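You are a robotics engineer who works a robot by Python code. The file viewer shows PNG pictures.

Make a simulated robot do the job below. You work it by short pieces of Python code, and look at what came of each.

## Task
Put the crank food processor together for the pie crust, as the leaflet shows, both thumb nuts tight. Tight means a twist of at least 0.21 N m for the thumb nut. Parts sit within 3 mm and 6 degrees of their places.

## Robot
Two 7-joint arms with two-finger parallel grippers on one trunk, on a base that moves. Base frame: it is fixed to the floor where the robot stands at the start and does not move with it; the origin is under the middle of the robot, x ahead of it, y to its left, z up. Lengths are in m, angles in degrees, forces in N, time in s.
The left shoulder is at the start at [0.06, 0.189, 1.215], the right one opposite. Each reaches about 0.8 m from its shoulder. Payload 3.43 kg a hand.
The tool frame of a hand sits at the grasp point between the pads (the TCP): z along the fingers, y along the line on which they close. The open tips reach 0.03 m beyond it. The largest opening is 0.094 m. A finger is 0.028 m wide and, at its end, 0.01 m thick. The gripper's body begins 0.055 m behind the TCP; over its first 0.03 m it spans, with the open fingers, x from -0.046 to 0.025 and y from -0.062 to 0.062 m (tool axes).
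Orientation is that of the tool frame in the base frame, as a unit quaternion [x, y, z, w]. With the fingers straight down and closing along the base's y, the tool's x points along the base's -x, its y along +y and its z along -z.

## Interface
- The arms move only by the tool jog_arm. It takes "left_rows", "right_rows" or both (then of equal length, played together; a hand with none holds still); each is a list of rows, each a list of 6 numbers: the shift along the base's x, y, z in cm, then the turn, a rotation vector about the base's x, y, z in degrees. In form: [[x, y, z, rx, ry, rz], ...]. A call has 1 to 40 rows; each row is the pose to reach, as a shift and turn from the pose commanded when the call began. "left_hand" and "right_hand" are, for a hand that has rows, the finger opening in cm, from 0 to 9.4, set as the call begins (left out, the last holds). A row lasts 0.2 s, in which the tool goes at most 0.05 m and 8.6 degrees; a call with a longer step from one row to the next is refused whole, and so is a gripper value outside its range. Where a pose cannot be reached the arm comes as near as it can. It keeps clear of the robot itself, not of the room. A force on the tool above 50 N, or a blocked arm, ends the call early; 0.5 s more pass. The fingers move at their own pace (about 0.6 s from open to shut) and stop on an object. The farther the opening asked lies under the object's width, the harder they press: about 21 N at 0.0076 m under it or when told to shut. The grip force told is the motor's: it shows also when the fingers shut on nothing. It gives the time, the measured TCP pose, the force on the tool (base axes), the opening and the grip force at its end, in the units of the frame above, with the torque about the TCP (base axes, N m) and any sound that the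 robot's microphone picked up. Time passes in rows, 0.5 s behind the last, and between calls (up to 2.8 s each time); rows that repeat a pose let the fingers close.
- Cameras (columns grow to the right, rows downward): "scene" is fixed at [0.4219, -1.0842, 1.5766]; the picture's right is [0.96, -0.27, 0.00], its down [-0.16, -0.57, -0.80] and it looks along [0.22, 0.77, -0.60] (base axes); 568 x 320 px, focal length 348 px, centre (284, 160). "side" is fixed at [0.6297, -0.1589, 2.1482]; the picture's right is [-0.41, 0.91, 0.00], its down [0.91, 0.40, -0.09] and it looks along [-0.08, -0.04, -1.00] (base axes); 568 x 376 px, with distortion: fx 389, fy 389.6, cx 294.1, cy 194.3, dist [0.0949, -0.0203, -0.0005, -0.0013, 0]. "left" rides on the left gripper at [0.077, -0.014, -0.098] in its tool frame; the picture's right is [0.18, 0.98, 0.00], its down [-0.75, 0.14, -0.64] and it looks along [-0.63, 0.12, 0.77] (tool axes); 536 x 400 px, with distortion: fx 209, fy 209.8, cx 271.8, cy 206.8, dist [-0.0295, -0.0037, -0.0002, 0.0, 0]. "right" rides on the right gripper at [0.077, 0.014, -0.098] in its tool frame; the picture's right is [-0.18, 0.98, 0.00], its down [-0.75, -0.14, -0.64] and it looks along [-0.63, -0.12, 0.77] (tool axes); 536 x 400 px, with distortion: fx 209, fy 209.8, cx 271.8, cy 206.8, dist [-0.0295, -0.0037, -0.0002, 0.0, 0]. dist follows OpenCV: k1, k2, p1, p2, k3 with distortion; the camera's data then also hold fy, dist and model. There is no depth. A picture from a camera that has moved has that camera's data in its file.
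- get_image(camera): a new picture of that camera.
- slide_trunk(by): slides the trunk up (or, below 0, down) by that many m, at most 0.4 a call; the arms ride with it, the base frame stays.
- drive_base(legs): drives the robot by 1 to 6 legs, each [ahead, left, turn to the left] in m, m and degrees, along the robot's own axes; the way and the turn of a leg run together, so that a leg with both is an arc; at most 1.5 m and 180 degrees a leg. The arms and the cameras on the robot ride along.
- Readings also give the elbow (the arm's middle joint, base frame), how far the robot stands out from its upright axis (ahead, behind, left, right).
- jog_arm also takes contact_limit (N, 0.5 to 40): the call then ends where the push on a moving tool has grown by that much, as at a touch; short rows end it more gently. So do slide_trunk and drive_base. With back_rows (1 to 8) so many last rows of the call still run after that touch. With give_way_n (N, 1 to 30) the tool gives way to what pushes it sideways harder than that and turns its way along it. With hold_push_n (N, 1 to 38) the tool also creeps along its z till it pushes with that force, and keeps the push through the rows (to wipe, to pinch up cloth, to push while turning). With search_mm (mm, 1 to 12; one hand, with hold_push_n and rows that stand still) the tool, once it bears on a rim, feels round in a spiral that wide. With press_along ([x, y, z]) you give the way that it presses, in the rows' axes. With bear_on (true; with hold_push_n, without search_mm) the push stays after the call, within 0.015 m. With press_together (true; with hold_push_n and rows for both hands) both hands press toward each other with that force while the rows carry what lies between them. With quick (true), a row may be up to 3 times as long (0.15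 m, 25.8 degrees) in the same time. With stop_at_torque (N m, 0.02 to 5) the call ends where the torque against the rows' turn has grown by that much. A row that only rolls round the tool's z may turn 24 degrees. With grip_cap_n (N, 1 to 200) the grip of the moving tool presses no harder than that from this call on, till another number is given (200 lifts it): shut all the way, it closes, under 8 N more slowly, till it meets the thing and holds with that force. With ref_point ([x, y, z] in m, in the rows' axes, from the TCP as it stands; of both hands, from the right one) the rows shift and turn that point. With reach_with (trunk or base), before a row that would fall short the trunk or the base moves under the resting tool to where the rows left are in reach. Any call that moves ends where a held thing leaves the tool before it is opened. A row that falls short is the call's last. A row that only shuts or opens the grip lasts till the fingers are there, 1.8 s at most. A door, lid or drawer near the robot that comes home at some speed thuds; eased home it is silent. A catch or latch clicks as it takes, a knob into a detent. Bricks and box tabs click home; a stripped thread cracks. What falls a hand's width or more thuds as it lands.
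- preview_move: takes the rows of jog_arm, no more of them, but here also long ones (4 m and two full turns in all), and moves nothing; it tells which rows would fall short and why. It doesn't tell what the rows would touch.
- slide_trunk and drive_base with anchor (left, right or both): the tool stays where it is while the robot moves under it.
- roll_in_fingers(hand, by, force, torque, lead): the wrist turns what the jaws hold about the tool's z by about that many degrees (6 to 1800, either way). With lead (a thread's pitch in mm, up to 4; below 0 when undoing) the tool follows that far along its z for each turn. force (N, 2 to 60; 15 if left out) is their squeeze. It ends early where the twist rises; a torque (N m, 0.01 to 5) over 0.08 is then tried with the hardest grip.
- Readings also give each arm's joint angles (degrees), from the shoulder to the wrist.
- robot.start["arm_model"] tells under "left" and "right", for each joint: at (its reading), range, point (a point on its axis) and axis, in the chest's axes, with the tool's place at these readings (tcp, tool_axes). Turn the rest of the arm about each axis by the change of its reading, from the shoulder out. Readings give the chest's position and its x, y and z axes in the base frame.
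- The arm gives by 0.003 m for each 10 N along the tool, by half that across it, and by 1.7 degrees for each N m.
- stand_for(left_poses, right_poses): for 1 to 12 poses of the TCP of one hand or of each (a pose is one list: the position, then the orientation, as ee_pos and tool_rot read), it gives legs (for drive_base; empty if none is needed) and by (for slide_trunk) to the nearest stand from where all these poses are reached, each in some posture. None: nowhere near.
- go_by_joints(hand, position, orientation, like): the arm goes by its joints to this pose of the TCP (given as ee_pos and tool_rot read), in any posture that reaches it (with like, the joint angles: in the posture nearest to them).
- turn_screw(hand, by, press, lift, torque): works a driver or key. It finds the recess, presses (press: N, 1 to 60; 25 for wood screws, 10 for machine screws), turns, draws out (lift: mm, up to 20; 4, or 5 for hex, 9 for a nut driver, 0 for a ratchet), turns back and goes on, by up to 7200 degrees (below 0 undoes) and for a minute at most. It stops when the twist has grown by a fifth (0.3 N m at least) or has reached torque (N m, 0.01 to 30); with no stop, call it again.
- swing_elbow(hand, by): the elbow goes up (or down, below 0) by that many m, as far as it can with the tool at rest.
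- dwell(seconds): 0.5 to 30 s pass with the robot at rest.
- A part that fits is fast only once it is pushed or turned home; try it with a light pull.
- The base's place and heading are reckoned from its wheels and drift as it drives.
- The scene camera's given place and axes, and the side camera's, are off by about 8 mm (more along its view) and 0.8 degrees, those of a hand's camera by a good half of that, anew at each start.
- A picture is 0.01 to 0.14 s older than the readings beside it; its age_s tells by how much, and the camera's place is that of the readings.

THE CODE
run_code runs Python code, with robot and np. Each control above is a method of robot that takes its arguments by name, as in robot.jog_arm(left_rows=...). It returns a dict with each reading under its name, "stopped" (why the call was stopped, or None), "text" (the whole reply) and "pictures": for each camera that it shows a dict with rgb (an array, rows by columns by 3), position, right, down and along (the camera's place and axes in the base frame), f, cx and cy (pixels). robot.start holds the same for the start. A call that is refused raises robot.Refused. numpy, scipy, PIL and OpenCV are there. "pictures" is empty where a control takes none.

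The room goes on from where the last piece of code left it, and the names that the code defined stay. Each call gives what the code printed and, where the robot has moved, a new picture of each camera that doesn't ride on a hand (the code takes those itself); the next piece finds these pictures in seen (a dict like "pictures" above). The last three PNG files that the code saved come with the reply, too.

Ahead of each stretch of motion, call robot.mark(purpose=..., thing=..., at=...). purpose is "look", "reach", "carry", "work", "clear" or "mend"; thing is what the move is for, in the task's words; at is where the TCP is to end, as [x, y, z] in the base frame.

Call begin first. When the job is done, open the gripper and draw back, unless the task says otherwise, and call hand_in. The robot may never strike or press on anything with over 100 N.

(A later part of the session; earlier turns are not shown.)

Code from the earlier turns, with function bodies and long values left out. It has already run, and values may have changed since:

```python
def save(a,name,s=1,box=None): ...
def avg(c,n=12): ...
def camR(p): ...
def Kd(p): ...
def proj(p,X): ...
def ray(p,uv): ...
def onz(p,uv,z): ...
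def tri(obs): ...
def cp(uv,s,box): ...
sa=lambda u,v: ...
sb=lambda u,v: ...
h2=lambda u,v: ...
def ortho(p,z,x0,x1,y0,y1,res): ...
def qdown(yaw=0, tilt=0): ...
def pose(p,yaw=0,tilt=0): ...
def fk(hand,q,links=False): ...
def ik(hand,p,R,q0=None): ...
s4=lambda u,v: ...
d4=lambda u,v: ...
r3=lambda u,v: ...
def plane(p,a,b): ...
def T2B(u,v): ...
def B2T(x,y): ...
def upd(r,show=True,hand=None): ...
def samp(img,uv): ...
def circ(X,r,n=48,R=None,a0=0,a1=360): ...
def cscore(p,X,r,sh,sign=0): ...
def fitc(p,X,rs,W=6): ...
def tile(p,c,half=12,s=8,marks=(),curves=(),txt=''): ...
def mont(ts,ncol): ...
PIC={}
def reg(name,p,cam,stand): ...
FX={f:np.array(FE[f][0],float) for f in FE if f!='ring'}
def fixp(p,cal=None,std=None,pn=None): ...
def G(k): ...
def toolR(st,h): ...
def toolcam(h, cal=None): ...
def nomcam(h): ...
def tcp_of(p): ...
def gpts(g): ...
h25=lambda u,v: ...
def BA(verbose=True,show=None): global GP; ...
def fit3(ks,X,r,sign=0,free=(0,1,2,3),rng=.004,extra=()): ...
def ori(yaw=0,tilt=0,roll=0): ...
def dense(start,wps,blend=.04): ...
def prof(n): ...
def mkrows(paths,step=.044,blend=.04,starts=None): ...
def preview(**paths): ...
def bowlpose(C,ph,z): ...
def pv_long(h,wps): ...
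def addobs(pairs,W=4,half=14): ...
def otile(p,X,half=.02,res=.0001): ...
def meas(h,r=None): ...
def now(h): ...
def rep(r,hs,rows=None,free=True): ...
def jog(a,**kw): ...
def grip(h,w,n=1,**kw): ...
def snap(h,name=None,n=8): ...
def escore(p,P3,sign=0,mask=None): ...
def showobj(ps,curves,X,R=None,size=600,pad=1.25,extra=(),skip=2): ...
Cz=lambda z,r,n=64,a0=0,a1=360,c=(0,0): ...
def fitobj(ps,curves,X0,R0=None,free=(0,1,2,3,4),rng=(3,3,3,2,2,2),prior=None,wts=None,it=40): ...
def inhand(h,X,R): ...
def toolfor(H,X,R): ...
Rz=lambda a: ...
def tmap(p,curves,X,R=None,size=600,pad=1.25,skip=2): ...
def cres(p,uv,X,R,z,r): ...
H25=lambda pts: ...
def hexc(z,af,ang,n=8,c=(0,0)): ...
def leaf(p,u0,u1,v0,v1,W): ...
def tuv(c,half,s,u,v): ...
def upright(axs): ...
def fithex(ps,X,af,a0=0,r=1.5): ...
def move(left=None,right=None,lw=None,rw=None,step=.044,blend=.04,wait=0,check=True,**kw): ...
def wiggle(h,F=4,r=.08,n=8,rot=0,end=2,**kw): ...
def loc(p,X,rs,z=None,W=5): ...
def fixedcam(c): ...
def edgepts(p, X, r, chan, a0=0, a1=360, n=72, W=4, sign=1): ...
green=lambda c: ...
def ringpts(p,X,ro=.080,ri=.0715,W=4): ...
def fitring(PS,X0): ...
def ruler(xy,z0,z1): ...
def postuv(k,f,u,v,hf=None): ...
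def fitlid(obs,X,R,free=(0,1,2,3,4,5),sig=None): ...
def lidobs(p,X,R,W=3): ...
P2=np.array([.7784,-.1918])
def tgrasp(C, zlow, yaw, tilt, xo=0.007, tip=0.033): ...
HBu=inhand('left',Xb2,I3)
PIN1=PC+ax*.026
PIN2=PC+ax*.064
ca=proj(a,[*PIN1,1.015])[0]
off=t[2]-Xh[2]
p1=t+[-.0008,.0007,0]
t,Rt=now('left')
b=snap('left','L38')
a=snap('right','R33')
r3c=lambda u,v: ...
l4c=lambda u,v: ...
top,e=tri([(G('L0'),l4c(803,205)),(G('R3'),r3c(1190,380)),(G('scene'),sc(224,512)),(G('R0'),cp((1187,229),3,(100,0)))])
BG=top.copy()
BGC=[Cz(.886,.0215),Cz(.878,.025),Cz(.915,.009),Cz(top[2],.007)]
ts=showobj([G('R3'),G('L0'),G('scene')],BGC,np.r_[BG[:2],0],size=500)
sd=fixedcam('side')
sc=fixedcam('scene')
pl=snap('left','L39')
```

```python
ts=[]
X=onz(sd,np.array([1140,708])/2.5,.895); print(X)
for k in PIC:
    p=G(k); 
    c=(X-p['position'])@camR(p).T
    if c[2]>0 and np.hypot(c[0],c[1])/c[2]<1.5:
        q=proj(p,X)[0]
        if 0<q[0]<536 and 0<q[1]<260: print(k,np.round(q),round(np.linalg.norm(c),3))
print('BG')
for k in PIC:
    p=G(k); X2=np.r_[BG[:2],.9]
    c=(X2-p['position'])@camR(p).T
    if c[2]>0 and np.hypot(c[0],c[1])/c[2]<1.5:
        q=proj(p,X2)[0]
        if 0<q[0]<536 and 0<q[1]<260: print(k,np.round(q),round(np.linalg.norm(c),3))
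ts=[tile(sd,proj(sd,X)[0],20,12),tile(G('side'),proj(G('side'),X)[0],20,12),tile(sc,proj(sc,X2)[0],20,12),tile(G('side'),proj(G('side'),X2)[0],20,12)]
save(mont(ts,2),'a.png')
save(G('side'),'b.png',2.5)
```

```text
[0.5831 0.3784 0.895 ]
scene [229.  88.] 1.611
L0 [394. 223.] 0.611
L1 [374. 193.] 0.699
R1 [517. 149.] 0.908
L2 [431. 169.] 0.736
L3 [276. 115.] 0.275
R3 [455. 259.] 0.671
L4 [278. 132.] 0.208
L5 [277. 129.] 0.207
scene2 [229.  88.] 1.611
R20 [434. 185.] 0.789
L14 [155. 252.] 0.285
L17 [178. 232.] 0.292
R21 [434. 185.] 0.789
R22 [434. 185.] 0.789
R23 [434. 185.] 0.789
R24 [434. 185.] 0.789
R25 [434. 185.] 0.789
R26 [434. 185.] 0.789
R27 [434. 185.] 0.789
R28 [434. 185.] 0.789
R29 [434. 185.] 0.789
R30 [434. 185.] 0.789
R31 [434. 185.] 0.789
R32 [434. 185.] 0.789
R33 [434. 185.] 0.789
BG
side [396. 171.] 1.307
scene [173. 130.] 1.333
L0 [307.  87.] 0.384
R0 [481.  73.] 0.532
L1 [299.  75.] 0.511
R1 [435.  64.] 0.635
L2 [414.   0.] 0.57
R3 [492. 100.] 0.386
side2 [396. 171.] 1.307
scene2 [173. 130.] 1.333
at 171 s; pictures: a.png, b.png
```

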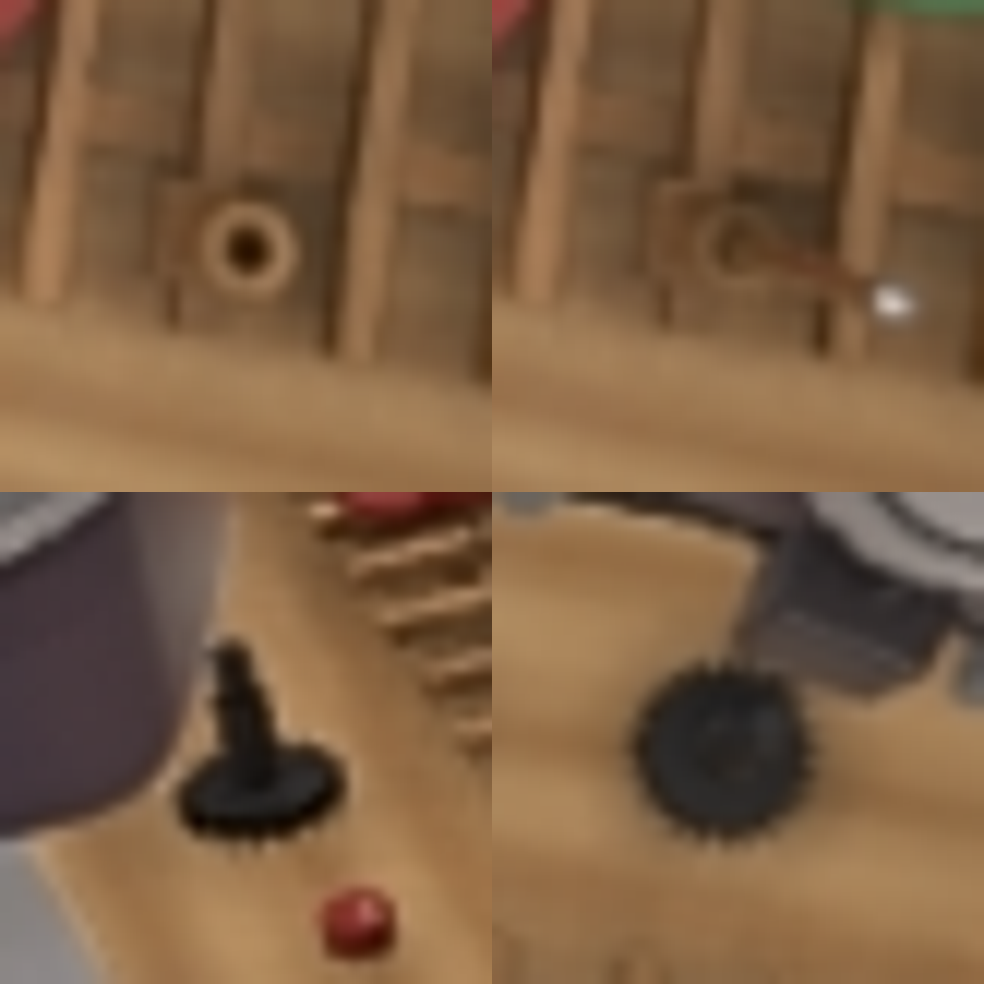

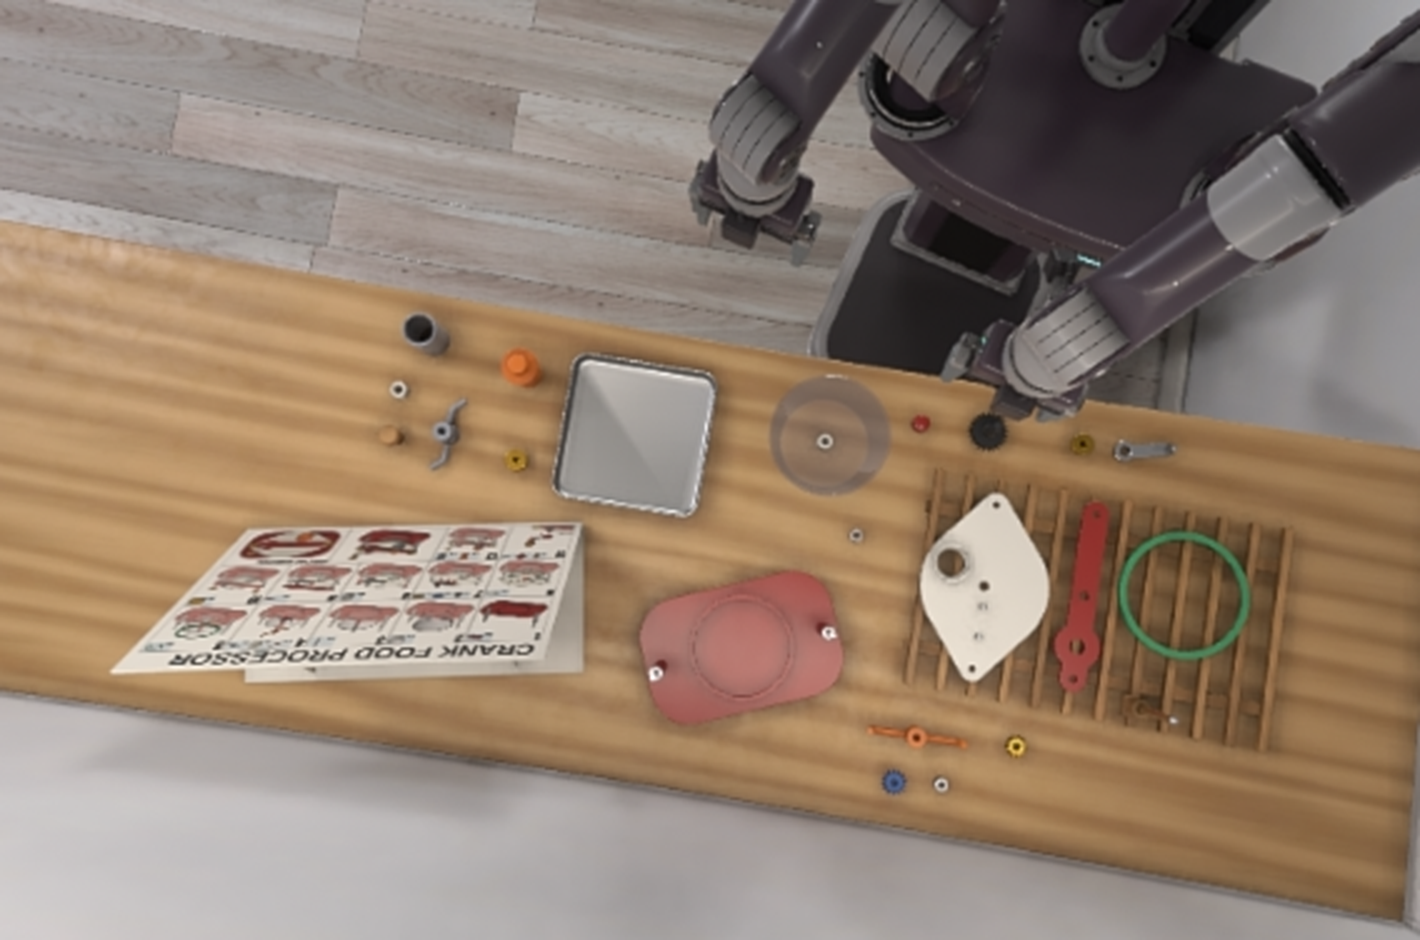

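```python
for yaw in (-40,0,40):
    pv_long('left',[((0.55,0.05,1.09),ori(yaw/2-20,5)),((0.41,0.11,1.03),ori(yaw,0)),((BG[0],BG[1],.99),ori(yaw,0)),((BG[0],BG[1],.949),ori(yaw,0))])
for yaw in (0,):
    pv_long('left',[((0.55,0.05,1.09),ori(yaw/2-20,5)),((0.43,0.03,1.0),ori(yaw,0)),((.358,-.012,.96),ori(yaw,0)),((.358,-.012,.914),ori(yaw,0))])
    pv_long('left',[((0.55,0.05,1.09),ori(yaw/2-20,5)),((0.43,0.17,1.0),ori(yaw,0)),((.3,.19,.96),ori(yaw,0)),((.3,.19,.914),ori(yaw,0))])
ts=[]
for k in ['L0','R0','L1','R1','R3']:
    p=G(k); ts.append(tile(p,proj(p,[BG[0],BG[1],.9])[0],24,9,txt=k))
save(mont(ts,3),'a.png')
```

```text
left 28 left hand would fall short: row 25, 26, 27, 28 (row 25: joint 3 at its end (1 is at the shoulder); short by 0.02 m and 0.0 degrees; the last pose is in reach with the trunk moved by 0.05 m; with reach_with the robot looks for a place from which the rows are in reach)
left 28 left hand would fall short: row 26, 27, 28 (row 26: the arm would meet the robot's body; short by 0.01 m and 0.0 degrees; the last pose is in reach with the trunk moved by 0.05 m; with reach_with the robot looks for a place from which the rows are in reach)
left 32 left hand would fall short: row 30, 31, 32 (row 30: the arm would meet the robot's body; short by 0.012 m and 0.0 degrees; the last pose is in reach with the trunk moved by 0.05 m; with reach_with the robot looks for a place from which the rows are in reach)
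left 28 left hand would fall short: row 25, 26, 27, 28 (row 25: the arm would meet the robot's body; short by 0.005 m and 0.0 degrees; another posture of the arm reaches the last pose; with reach_with the robot looks for a place from which the rows are in reach)
left 32 left hand would fall short: row 31 (row 31: joint 3 at its end (1 is at the shoulder); short by 0.016 m and 0.0 degrees; another posture of the arm reaches the last pose; with reach_with the robot looks for a place from which the rows are in reach)
at 171 s; pictures: scene, side, a.png
```

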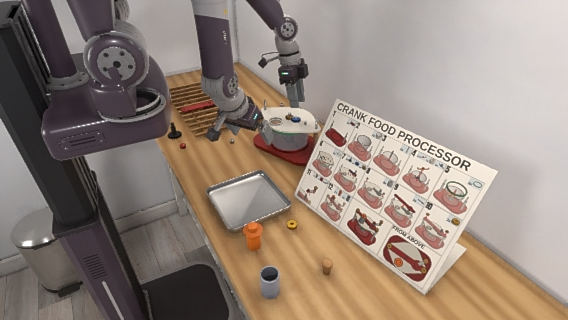

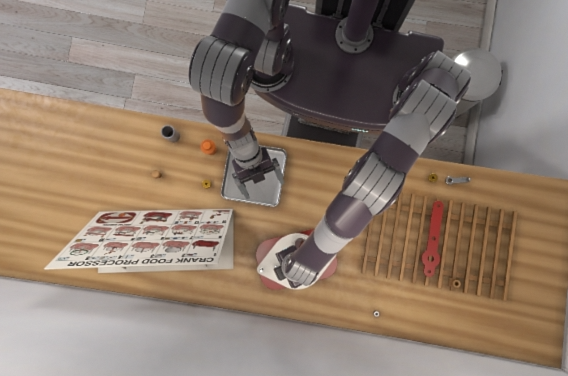

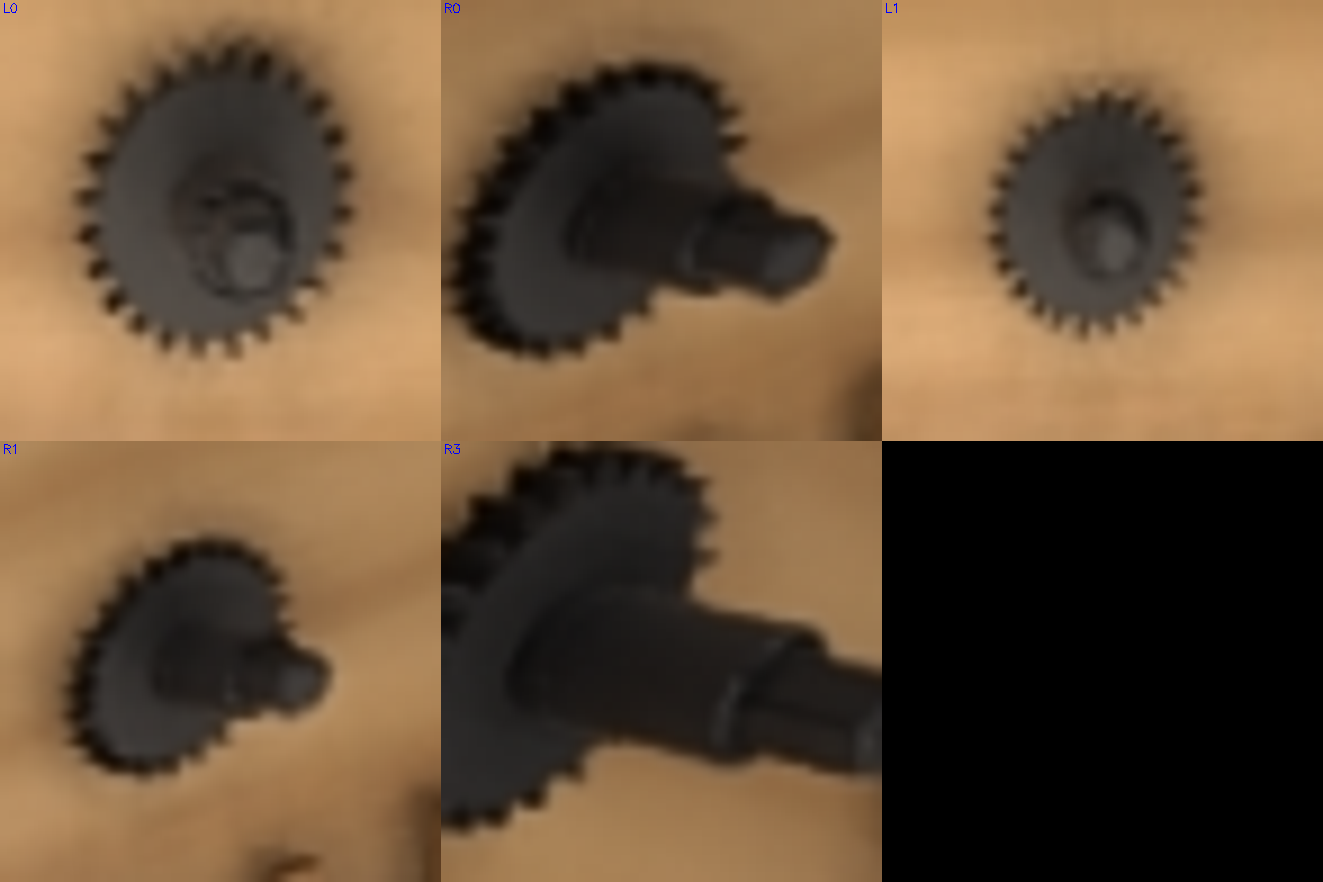

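```python
robot.mark(purpose='reach',thing='black gear',at=[float(BG[0]),float(BG[1]),0.945])
E0={h:now(h) for h in('left','right')}
r=robot.slide_trunk(by=0.05); rep(r,['left','right'])
print({h:np.round((now(h)[0]-E0[h][0])*1e3,1) for h in E0}); print(r['text'])
for yaw in (-30,0,30):
    pv_long('left',[((0.55,0.05,1.10),ori(yaw/2-20,5)),((0.41,0.11,1.03),ori(yaw,0)),((BG[0],BG[1],.99),ori(yaw,0)),((BG[0],BG[1],.935),ori(yaw,0))])
```

```text
left tcp [ 0.7317 -0.1282  1.1324] inn None rd-cam [-0.3 -0.6  2.2] yaw -40.5 z [ 0.142 -0.122 -0.982] F [-0.1, 0.2, 0.2] T [-0.02, -0.02, 0.01] w 0.0367 g 0.1 q [-22.4, 47.2, 23.4, 68.6, 10.0, 31.6, -36.4]
right tcp [ 0.5507 -0.2903  1.1313] inn None rd-cam [ 0.8  1.6 -0.6] yaw 47.0 z [ 0.341  0.373 -0.863] F [-1.2, -0.2, -0.5] T [0.02, -0.02, 0.01] w 0.0939 g 0.0 q [7.5, -5.0, 71.7, 113.1, -44.7, -30.4, 0.6]
{'left': array([ 0.3,  1. , 50.3]), 'right': array([-0. , -0.3, 51.6])}
clock: 172.0
left_ee_pos: [0.7316, -0.1285, 1.1335]
left_tool_rot: [0.344, 0.934, -0.033, 0.088]
left_ft_force: [-0.1, 0.2, 0.2]
left_wrist_torque: [-0.02, -0.02, 0.01]
left_width: 0.0367
left_gripper_force: 0.1
left_joint angles: [-22.4, 47.2, 23.4, 68.6, 10.0, 31.6, -36.4]
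left_elbow: [0.5002, -0.0618, 1.5145]
right_ee_pos: [0.5511, -0.2895, 1.131]
right_tool_rot: [-0.384, 0.885, 0.107, 0.239]
right_ft_force: [-1.2, -0.2, -0.5]
right_wrist_torque: [0.02, -0.02, 0.01]
right_width: 0.0939
right_gripper_force: 0.0
right_joint angles: [7.5, -5.0, 71.7, 113.1, -44.7, -30.4, 0.6]
right_elbow: [0.4422, -0.368, 1.5777]
trunk travel left (down, up): [-0.962, 0.028]
robot x, y, heading: [0.2037, -0.1979, 10.2]
stands out: [0.577, 0.263, 0.274, 0.271]
chest position: [0.2067, -0.1996, 1.3883]
chest axes: [[0.9838, 0.1793, -0.0018], [-0.1793, 0.9838, 0.0007], [0.0019, -0.0003, 1.0]]
stops so far: 1
left 29 left hand would fall short: row 26, 27 (row 26: the arm would meet the robot's body; short by 0.003 m and 0.0 degrees; another posture of the arm reaches the last pose; with reach_with the robot looks for a place from which the rows are in reach)
left 29 left hand would fall short: row 26, 27 (row 26: the arm would meet the robot's body; short by 0.005 m and 0.0 degrees; another posture of the arm reaches the last pose; with reach_with the robot looks for a place from which the rows are in reach)
left 31 left hand would fall short: row 28, 29, 30 (row 28: the arm would meet the robot's body; short by 0.007 m and 0.0 degrees; another posture of the arm reaches the last pose; with reach_with the robot looks for a place from which the rows are in reach)
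at 172 s; pictures: scene, side
```

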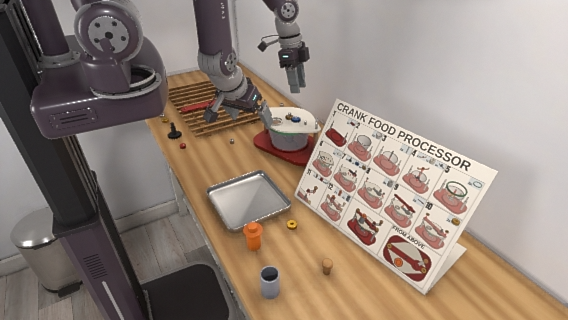

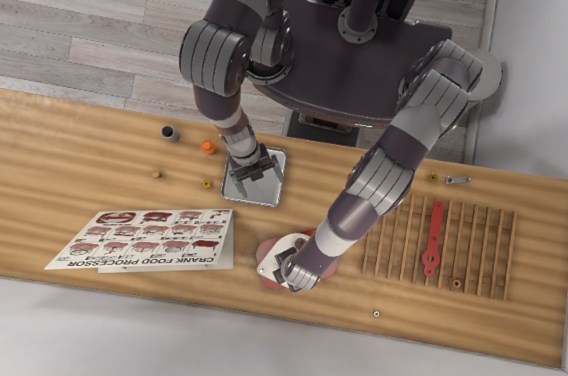

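```python
for yaw in (-30,0,30):
    pv_long('left',[((0.55,0.05,1.09),ori(yaw/2-20,5)),((0.42,0.12,1.0),ori(yaw,0)),((BG[0]+.02,BG[1]+.01,.972),ori(yaw,0)),((BG[0],BG[1],.948),ori(yaw,0))])
    pv_long('left',[((0.55,0.05,1.09),ori(yaw/2-20,5)),((0.42,0.12,1.0),ori(yaw,0)),((BG[0]+.02,BG[1]+.01,.972),ori(yaw,0)),((BG[0],BG[1],.955),ori(yaw,0)),((BG[0],BG[1],.935),ori(yaw,0))])
```

```text
left 28 every row is in reach
left 29 every row is in reach
left 28 every row is in reach
left 29 every row is in reach
left 29 every row is in reach
left 30 every row is in reach
at 172 s; pictures: scene, side
```

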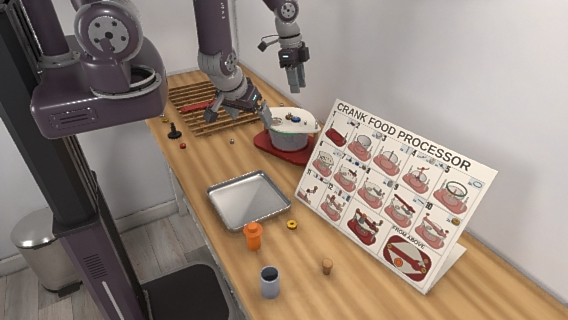

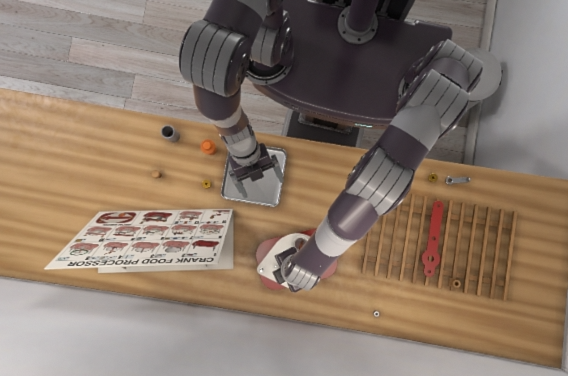

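```python
move(left=[((0.55,0.05,1.09),ori(-20,5)),((0.42,0.12,1.0),ori(0,0)),((BG[0]+.02,BG[1]+.01,.972),ori(0,0))],lw=3.7)
p=snap('left','L40'); save(p,'a.png',2)
c=proj(p,[BG[0],BG[1],.9])[0]; print(c); save(tile(p,c,45,10),'b.png')
```

```text
left tcp [0.3503 0.0846 0.9717] inn [-2.1  0.5 -0.7] rd-cam [-0.3 -0.5  1.1] yaw -0.1 z [ 0.001 -0.    -1.   ] F [0.4, -0.9, -0.9] T [-0.01, -0.01, -0.03] w 0.0367 g 0.1 q [25.8, 19.0, 88.2, 89.9, -0.3, -17.2, -36.1]
[260.0766 118.3575]
at 176 s; pictures: scene, side, a.png, b.png
```

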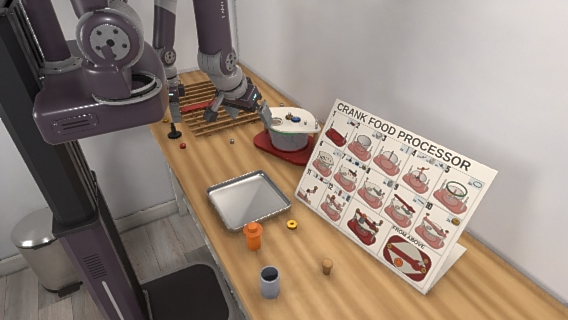

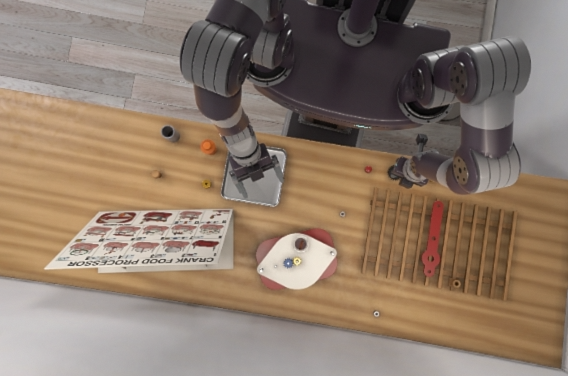

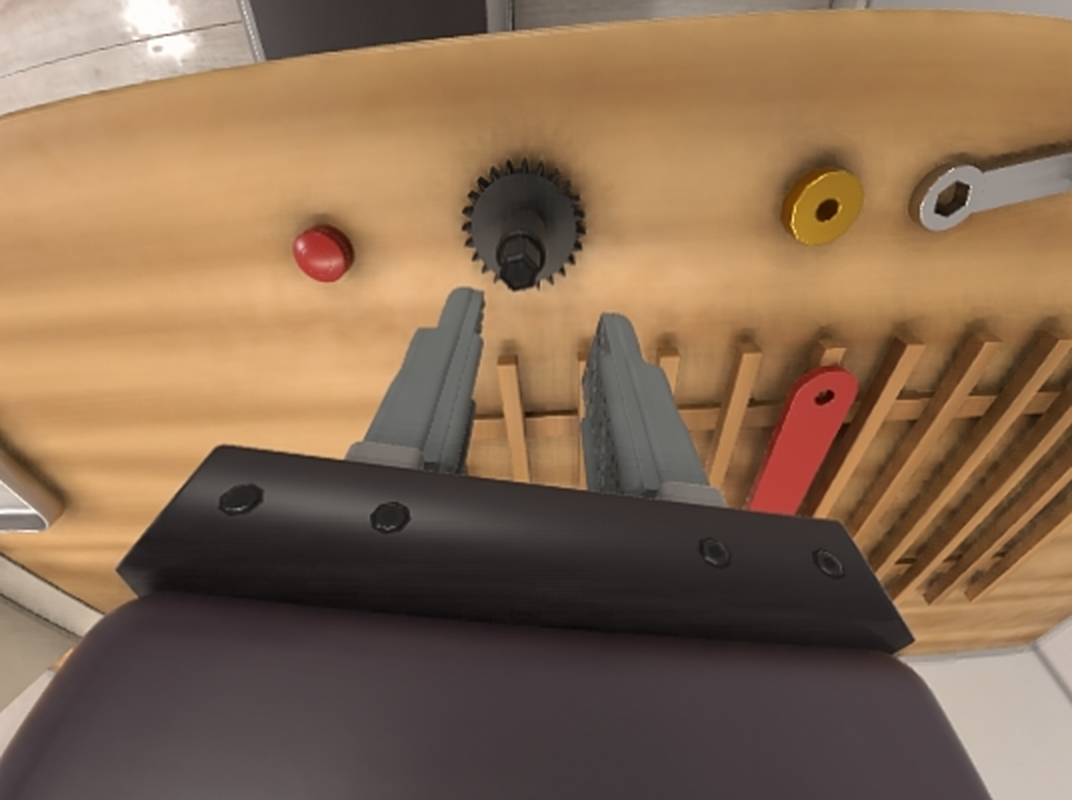

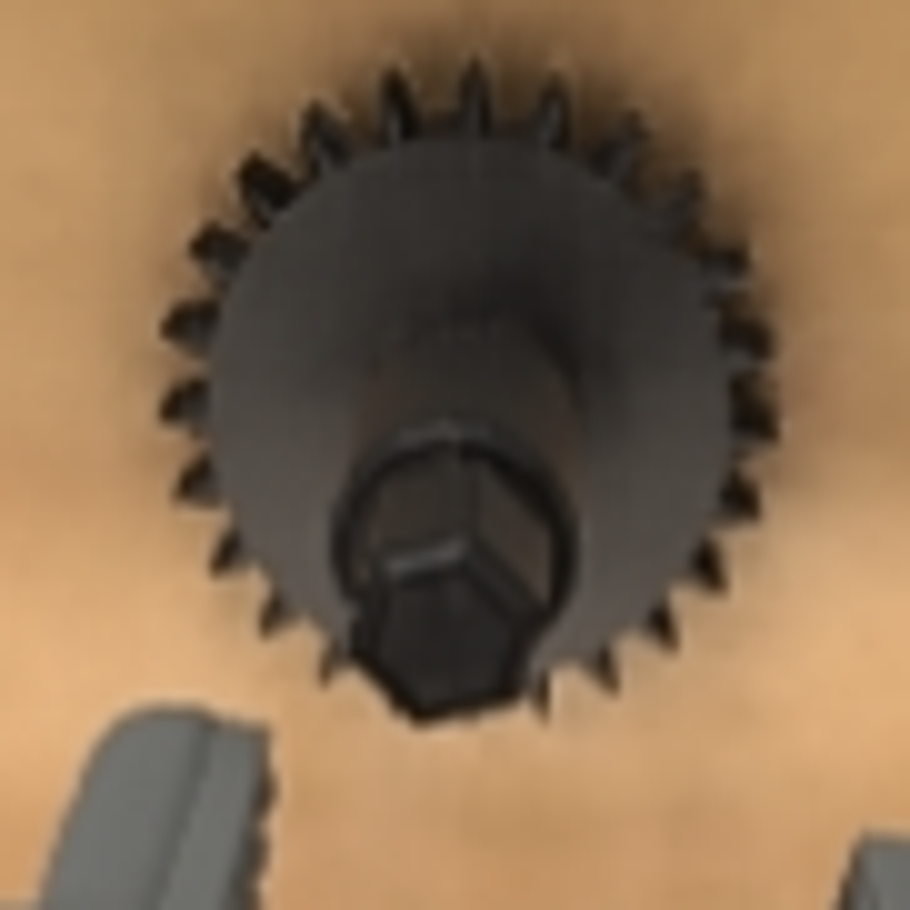

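```python
p=G('L40'); T=lambda u,v:tuv(c,45,10,u,v)
# disc top rim points
pts=[(208,400),(225,290),(280,200),(370,148),(470,135),(560,148),(650,205),(715,295),(730,400),(715,505),(660,595),(590,650),(235,520),(290,595)]
def cfit(P):
    A=np.c_[2*P[:,:2],np.ones(len(P))]; s_=np.linalg.lstsq(A,(P[:,:2]**2).sum(1),rcond=None)[0]; r_=np.sqrt(s_[2]+s_[0]**2+s_[1]**2); return s_[:2],r_,np.round((np.linalg.norm(P[:,:2]-s_[:2],axis=1)-r_)*1e3,1)
for z in(.886,.888): print(z,cfit(onz(p,np.array([T(*q) for q in pts]),z)))
hx=[(470,540),(545,615),(520,700),(420,722),(348,650),(378,560)]
for z in(.929,.932,.935,.938):
    H_=onz(p,np.array([T(*q) for q in hx]),z); m=H_.mean(0); print(z,m,np.linalg.norm(H_-m,axis=1),np.degrees(np.arctan2(*(H_-m)[:,1::-1].T)))
sh=[(333,545),(350,480),(400,435),(450,425),(510,440),(560,490),(578,545),(565,595),(345,595)]
for z in(.912,.915,.918): print(z,cfit(onz(p,np.array([T(*q) for q in sh]),z)))
tt=[(476,58),(393,65),(312,100),(243,160),(192,240),(162,330),(162,412),(175,497),(210,572),(262,635),(325,685),(545,718),(615,692),(677,648),(725,590),(762,515),(778,432),(773,345),(748,255),(700,175),(637,115),(558,75)]
Q=onz(p,np.array([T(*q) for q in tt]),.883); cc,rr,e=cfit(Q); print(cc,rr,e); print(np.round(np.degrees(np.arctan2(*(Q[:,:2]-cc)[:,::-1].T)),1))
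save(mont([otile(p,np.array([.331,.075,.884]),.035,.0001),otile(p,np.array([.331,.075,.933]),.0175,.00005),otile(p,np.array([.283,.245,.884]),.035,.0001),otile(p,np.array([.358,-.012,.888]),.0175,.00005)],2),'a.png')
```

```text
0.886 (array([0.3323, 0.0752]), np.float64(0.021533723899714172), array([-0.1,  0.1,  0.3, -0.2, -0.5, -0.1,  0.1,  0.5, -0.2, -0.1, -0.1,  0. ,  0.1, -0.1]))
0.888 (array([0.3318, 0.0752]), np.float64(0.0212943063859265), array([-0.1,  0.1,  0.3, -0.2, -0.5, -0.1,  0.1,  0.5, -0.2, -0.1, -0.1,  0. ,  0.1, -0.1]))
0.929 [0.3336 0.0754 0.929 ] [0.0063 0.0066 0.0067 0.0065 0.0068 0.0065] [ 174.7382  110.6453   56.3071   -7.9167  -69.4581 -127.5601]
0.932 [0.3325 0.0754 0.932 ] [0.0062 0.0065 0.0065 0.0064 0.0066 0.0063] [ 174.7382  110.6453   56.3071   -7.9167  -69.4581 -127.5601]
0.935 [0.3313 0.0754 0.935 ] [0.006  0.0063 0.0064 0.0063 0.0065 0.0062] [ 174.7382  110.6453   56.3071   -7.9167  -69.4581 -127.5601]
0.938 [0.3302 0.0753 0.938 ] [0.0059 0.0062 0.0062 0.0061 0.0063 0.006 ] [ 174.7382  110.6453   56.3071   -7.9167  -69.4581 -127.5601]
0.912 (array([0.334 , 0.0753]), np.float64(0.008839099979965636), array([ 0. ,  0. ,  0. , -0.1, -0. , -0. ,  0.2, -0.1, -0. ]))
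0.915 (array([0.333 , 0.0752]), np.float64(0.008666780237963155), array([ 0. ,  0. ,  0. , -0.1, -0. , -0. ,  0.2, -0.1, -0. ]))
0.918 (array([0.3319, 0.0752]), np.float64(0.008494460495963353), array([ 0. ,  0. ,  0. , -0.1, -0. , -0. ,  0.2, -0.1, -0. ]))
[0.3332 0.0752] 0.026201998463475276 [ 0.4  0.4  0.2 -0.1 -0.4 -0.2 -0.5 -0.1  0.   0.1  0.3  0.3  0.3  0.1 -0.1 -0.2 -0.4 -0.5 -0.2  0.   0.2  0.3]
[-172.1 -158.4 -143.8 -128.4 -112.2  -95.8  -81.5  -66.1  -51.1  -36.   -20.8   23.7   38.5   53.4   67.8   83.4   98.8  114.1  130.1  145.5  159.7  174.2]
at 176 s; pictures: a.png
```

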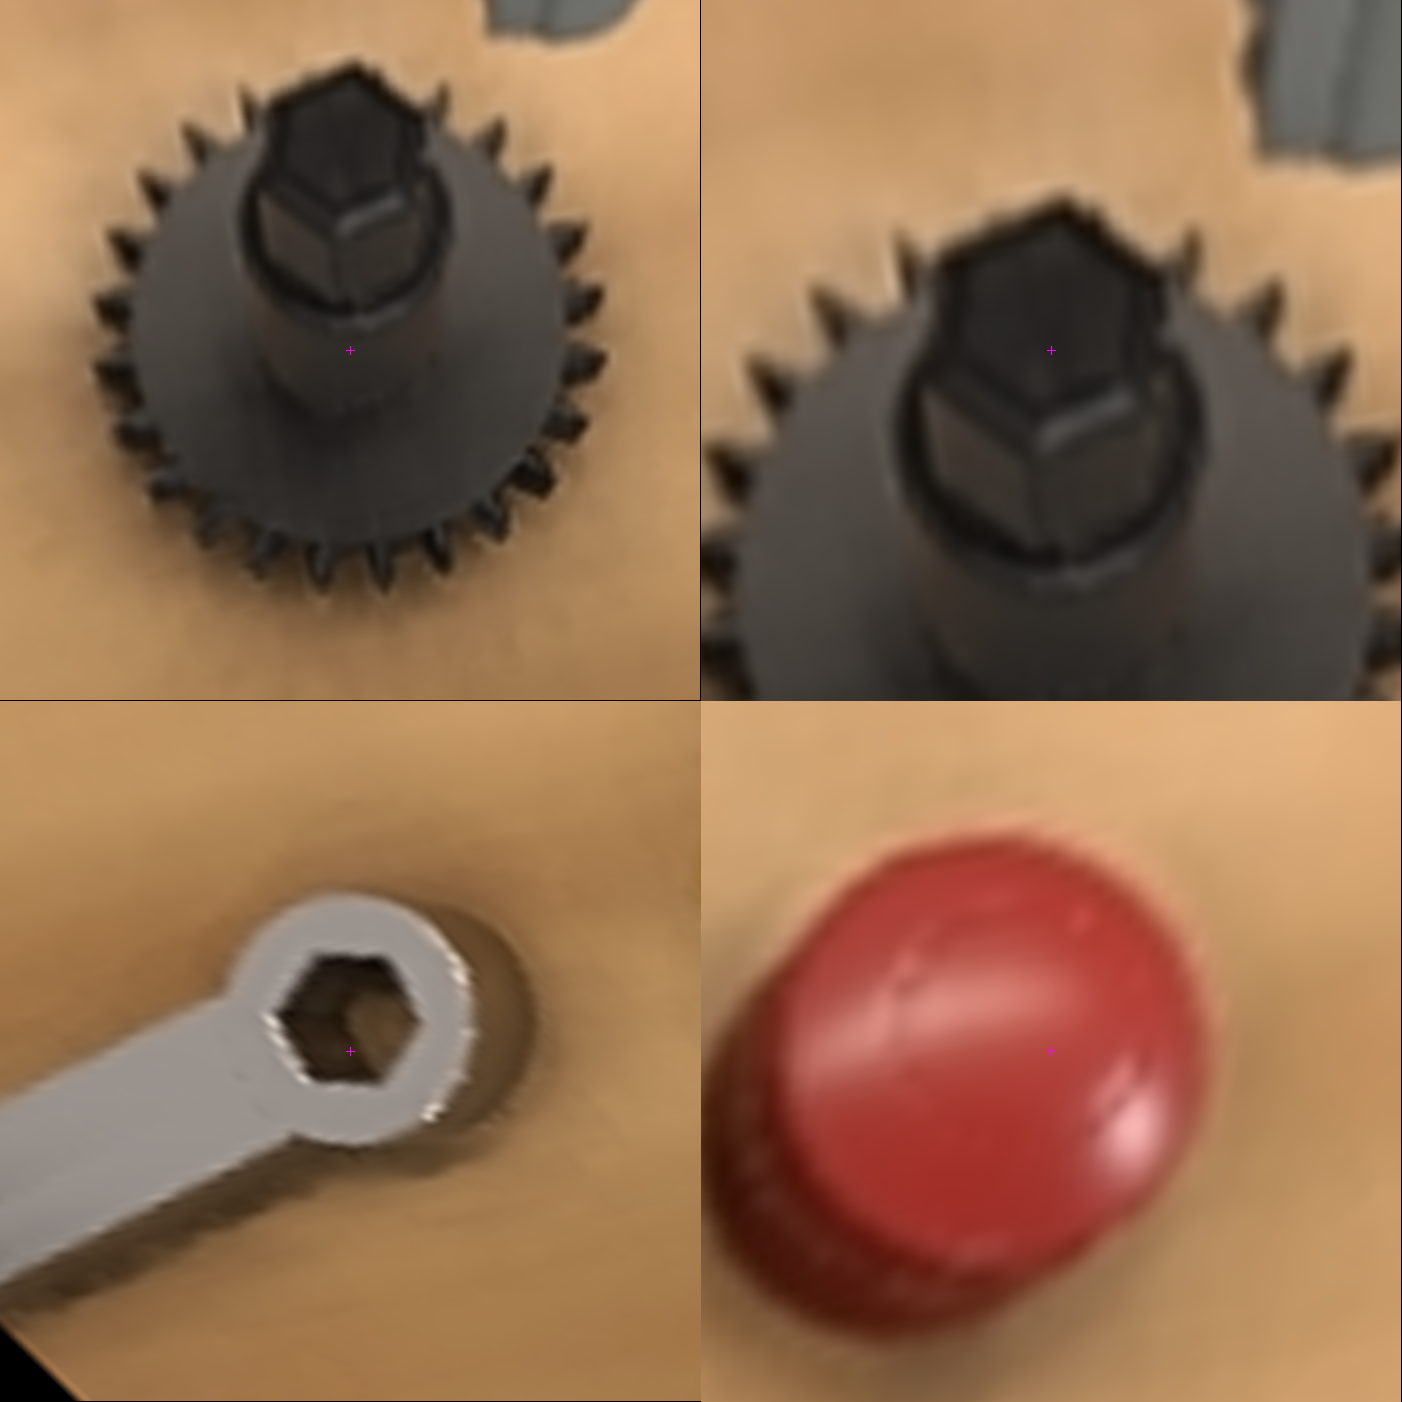

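```python
BG=np.array([.3323,.0752])
robot.mark(purpose='reach',thing='black gear',at=[.3323,.0752,0.952])
move(left=[((BG[0]+.003,BG[1]+.001,.965),ori(-6,0)),((BG[0],BG[1],.952),ori(-7,0))],step=.02)
grip('left',0)
p=snap('left','L41'); 
c=proj(p,[BG[0],BG[1],.9])[0]; print(c); save(tile(p,c,50,9,curves=[proj(p,circ([BG[0],BG[1],.886],.0215))]),'b.png')
```

```text
left tcp [0.3318 0.0752 0.9521] inn [-1.2  0.1  0.2] rd-cam [-0.7 -0.4  0.5] yaw -7.0 z [ 0.002 -0.001 -1.   ] F [-0.4, -0.7, 0.0] T [0.01, -0.03, 0.02] w 0.0367 g 0.0 q [27.7, 29.7, 84.5, 90.7, -1.0, -25.1, -44.1]
left tcp [0.3319 0.0751 0.9523] inn [ 0.2 -0.4  0.5] rd-cam [-1.8  0.3  0.9] yaw -7.0 z [ 0.002 -0.003 -1.   ] F [-0.06, -0.46, 0.51] T [0.0, 0.01, -0.02] w 0.0109 g 21.5 q [27.3, 29.6, 84.5, 90.9, -1.0, -25.0, -43.8]
[268.937  155.1294]
at 179 s; pictures: scene, side, b.png
```

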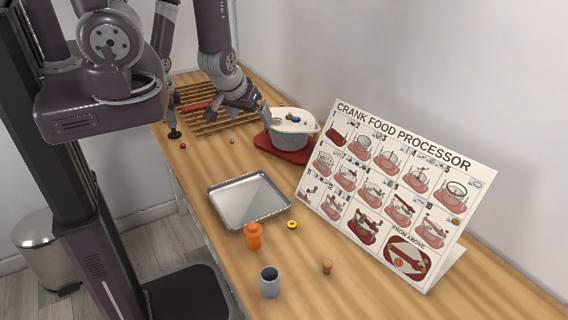

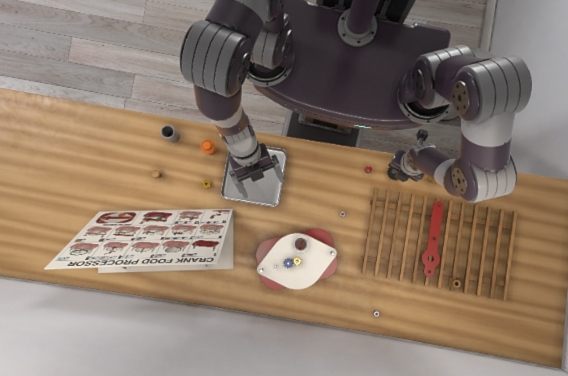

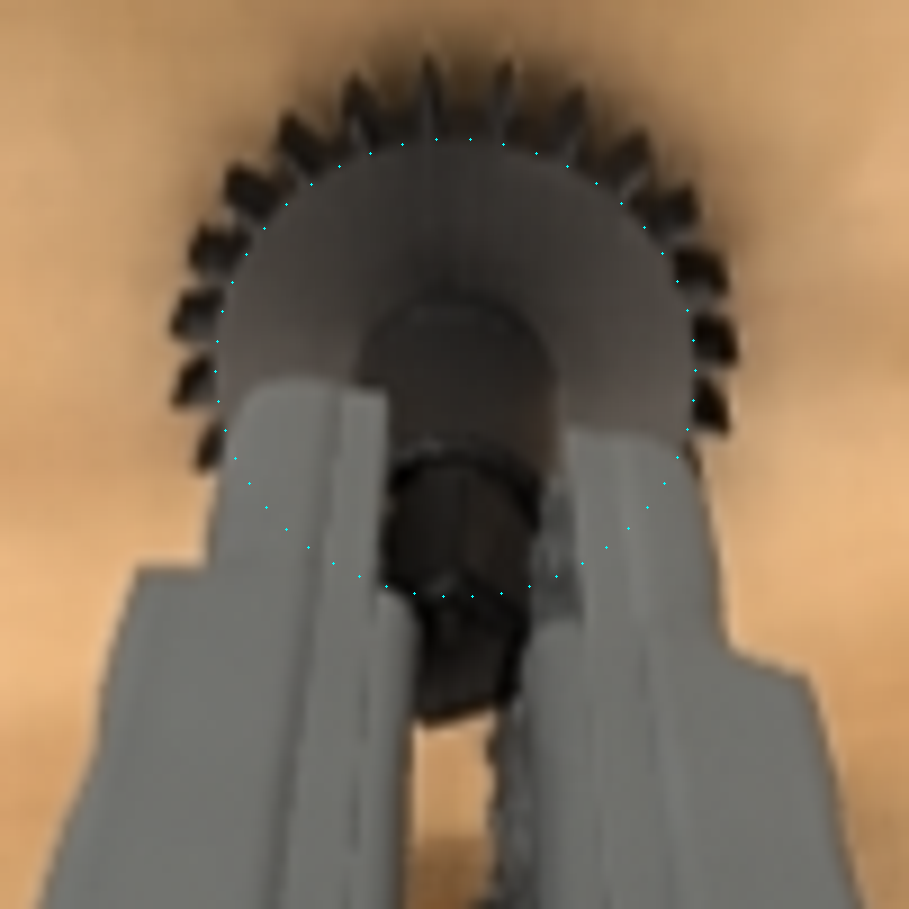

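```python
HB=inhand('left',np.r_[BG,.878],Rz(-7))
print(HB[0])
tp,Rp=toolfor(HB,np.r_[PIN2[:2],.989],Rz(-23.3)); print(tp)
hv=tp+Rp.apply([0,.032,0]); hv[2]=1.103
robot.mark(purpose='carry',thing='black gear',at=[float(x) for x in tp])
t,R=now('left')
move(left=[((t[0]+.006,t[1]+.003,.966),R),((.41,.11,1.02),ori(-7,0)),((.58,.03,1.125),ori(-15,0)),((.70,-.07,1.125),Rp),(hv,Rp)],blend=.05)
p=snap('left','L42'); save(p,'a.png',2)
c=proj(p,np.r_[PIN2[:2]+[0,.015],1.0])[0]; print(c)
t,R=now('left'); Xg=t+R.apply(HB[0])
save(tile(p,c,50,10,curves=[proj(p,circ(Xg+[0,0,.008],.0215)),proj(p,circ(np.r_[PIN2[:2],1.0025],.003,12)),proj(p,circ(np.r_[PIN1[:2],1.0025],.003,12))]),'b.png')
```

```text
[-0.0002  0.0004  0.0743]
[ 0.7538 -0.1594  1.0633]
left tcp [ 0.7663 -0.1298  1.1029] inn [-0.4  0.4 -0.3] rd-cam [ 0.5 -1.3 -0.2] yaw -23.3 z [ 0.002 -0.006 -1.   ] F [-0.3, 0.2, 0.3] T [-0.01, 0.01, 0.01] w 0.0109 g 20.5 q [-23.7, 72.0, 9.6, 46.0, 0.4, 52.0, -10.1]
[251.2651 121.3052]
at 183 s; pictures: scene, side, a.png, b.png
```

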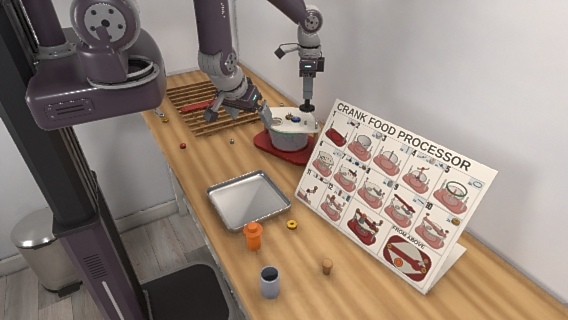

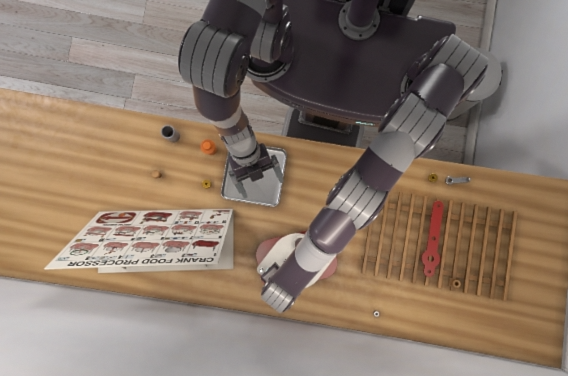

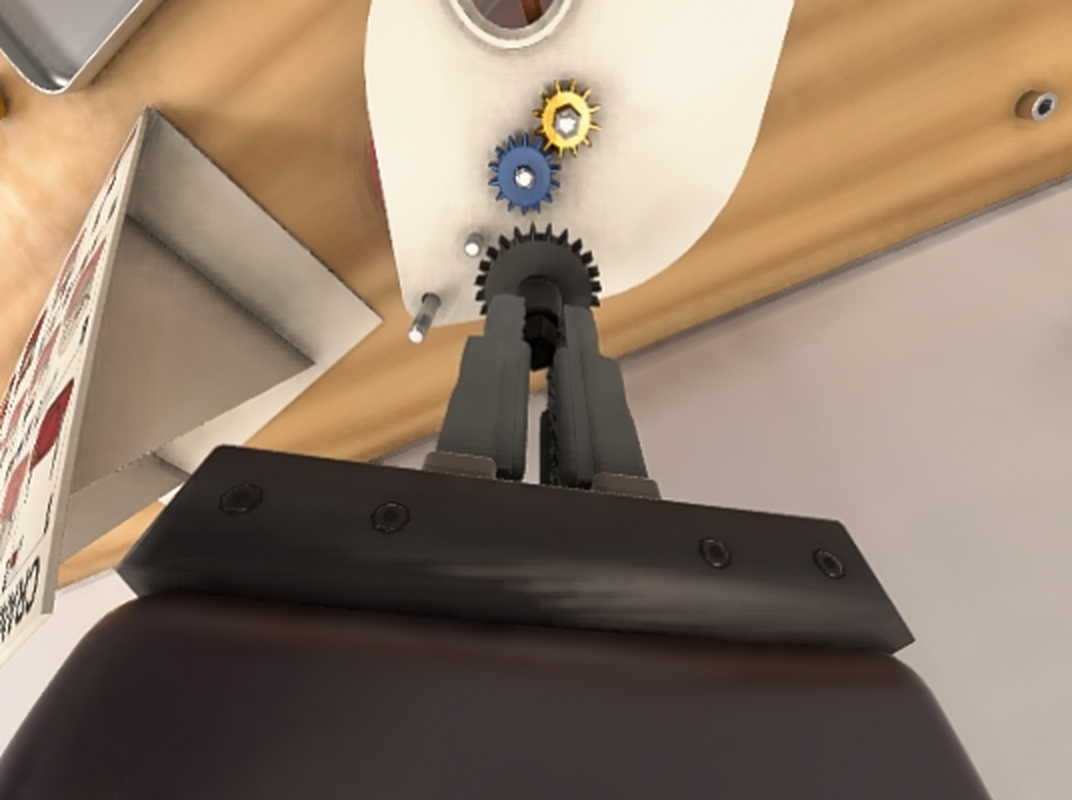

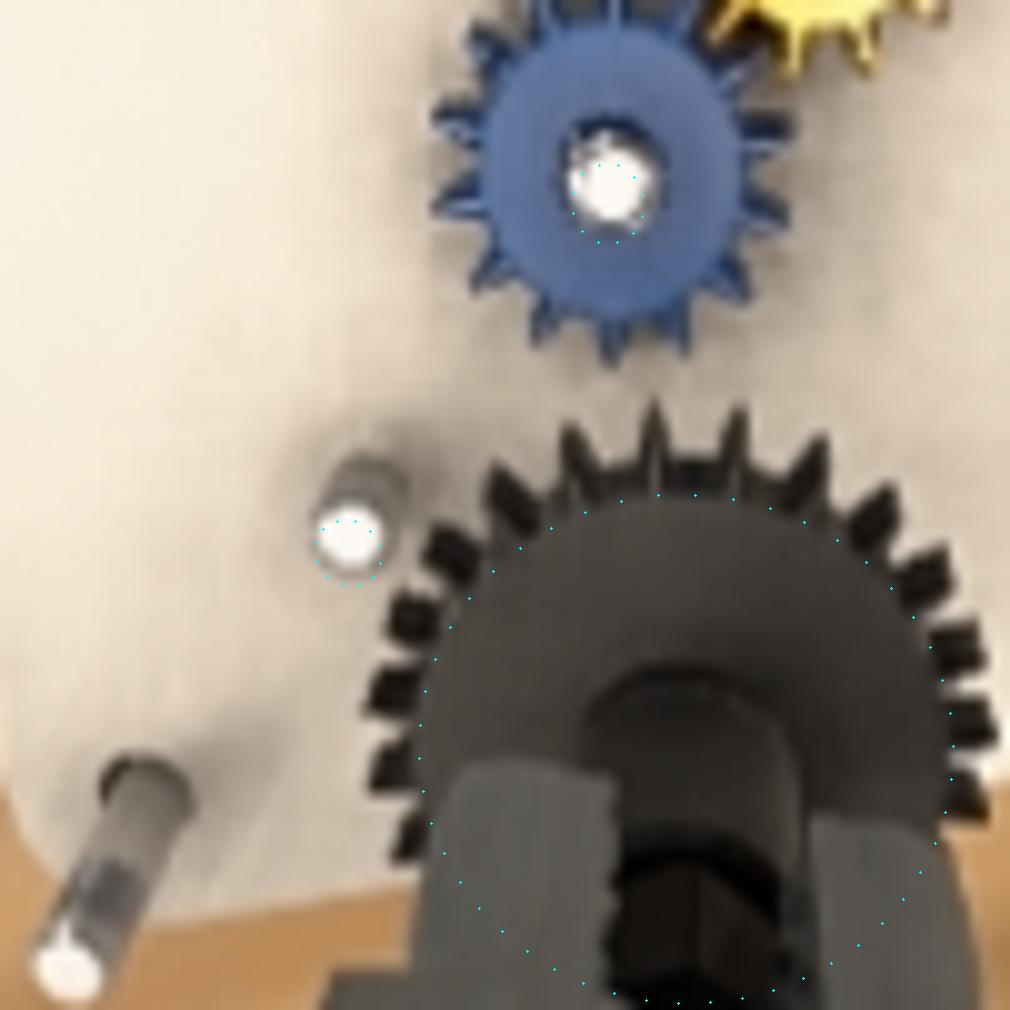

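```python
p=G('L42'); T=lambda u,v:tuv(c,50,10,u,v)
q2=onz(p,T(350,537),1.0025); q1=onz(p,T(610,184),1.0025); qp=onz(p,T(68,969),1.0264); print(q2,PIN2,q1,PIN1,qp,P2)
print('pin base',onz(p,T(368,495),.989),'post hole',onz(p,T(146,800),.989))
bt=[(430,125),(432,208),(472,290),(535,345),(610,368),(688,355),(752,302),(790,222),(795,135)]
Q=onz(p,np.array([T(*q) for q in bt]),.994); cc,rr,e=cfit(Q); print(cc,rr,e); print(np.round(np.degrees(np.arctan2(*(Q[:,:2]-cc)[:,::-1].T)),1))
gt=[(392,860),(372,790),(362,712),(385,625),(422,545),(490,465),(567,422),(655,398),(742,403),(825,432),(892,485),(950,552),(985,650),(998,735),(988,820)]
Q=onz(p,np.array([T(*q) for q in gt]),Xg[2]+.004); cg,rr,e=cfit(Q); print(cg,Xg,rr,e); print(np.round(np.degrees(np.arctan2(*(Q[:,:2]-Xg[:2])[:,::-1].T)),1))
pr=snap('right','R34'); cr=proj(pr,np.r_[PIN2[:2],1.015])[0]; print(cr)
save(tile(pr,cr,50,10,curves=[proj(pr,circ(Xg+[0,0,.008],.0215)),proj(pr,circ(np.r_[PIN2[:2],1.0025],.003,12)),proj(pr,circ(np.r_[PIN1[:2],1.0025],.003,12)),proj(pr,circ(np.r_[P2[:2],1.0264],.003,12))]),'b.png')
```

```text
[ 0.7529 -0.1587  1.0025] [ 0.7542 -0.1594] [ 0.7301 -0.1283  1.0025] [ 0.7315 -0.1289] [ 0.7775 -0.191   1.0264] [ 0.7784 -0.1918]
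pin base [ 0.7532 -0.159   0.989 ] post hole [ 0.7779 -0.192   0.989 ]
[ 0.7307 -0.1286] 0.015940529627801375 [-0.   0.1 -0.1 -0.1 -0.   0.2  0.  -0.1 -0. ]
[-115.9  -92.8  -66.5  -40.7  -15.2   10.7   36.9   63.2   87.7]
[ 0.7662 -0.1302] [ 0.7668 -0.1299  1.0286] 0.026197947457033702 [ 0.8  0.  -0.1 -0.8 -0.7 -0.1  0.1  0.5  0.5  0.4 -0.1 -0.2 -0.7 -0.3  0.4]
[ -81.1  -94.7 -109.3 -125.9 -141.6 -159.4 -173.7  171.8  158.2  144.3  130.4  115.2   96.4   80.    63.5]
[255.129  195.0947]
at 183 s; pictures: b.png
```

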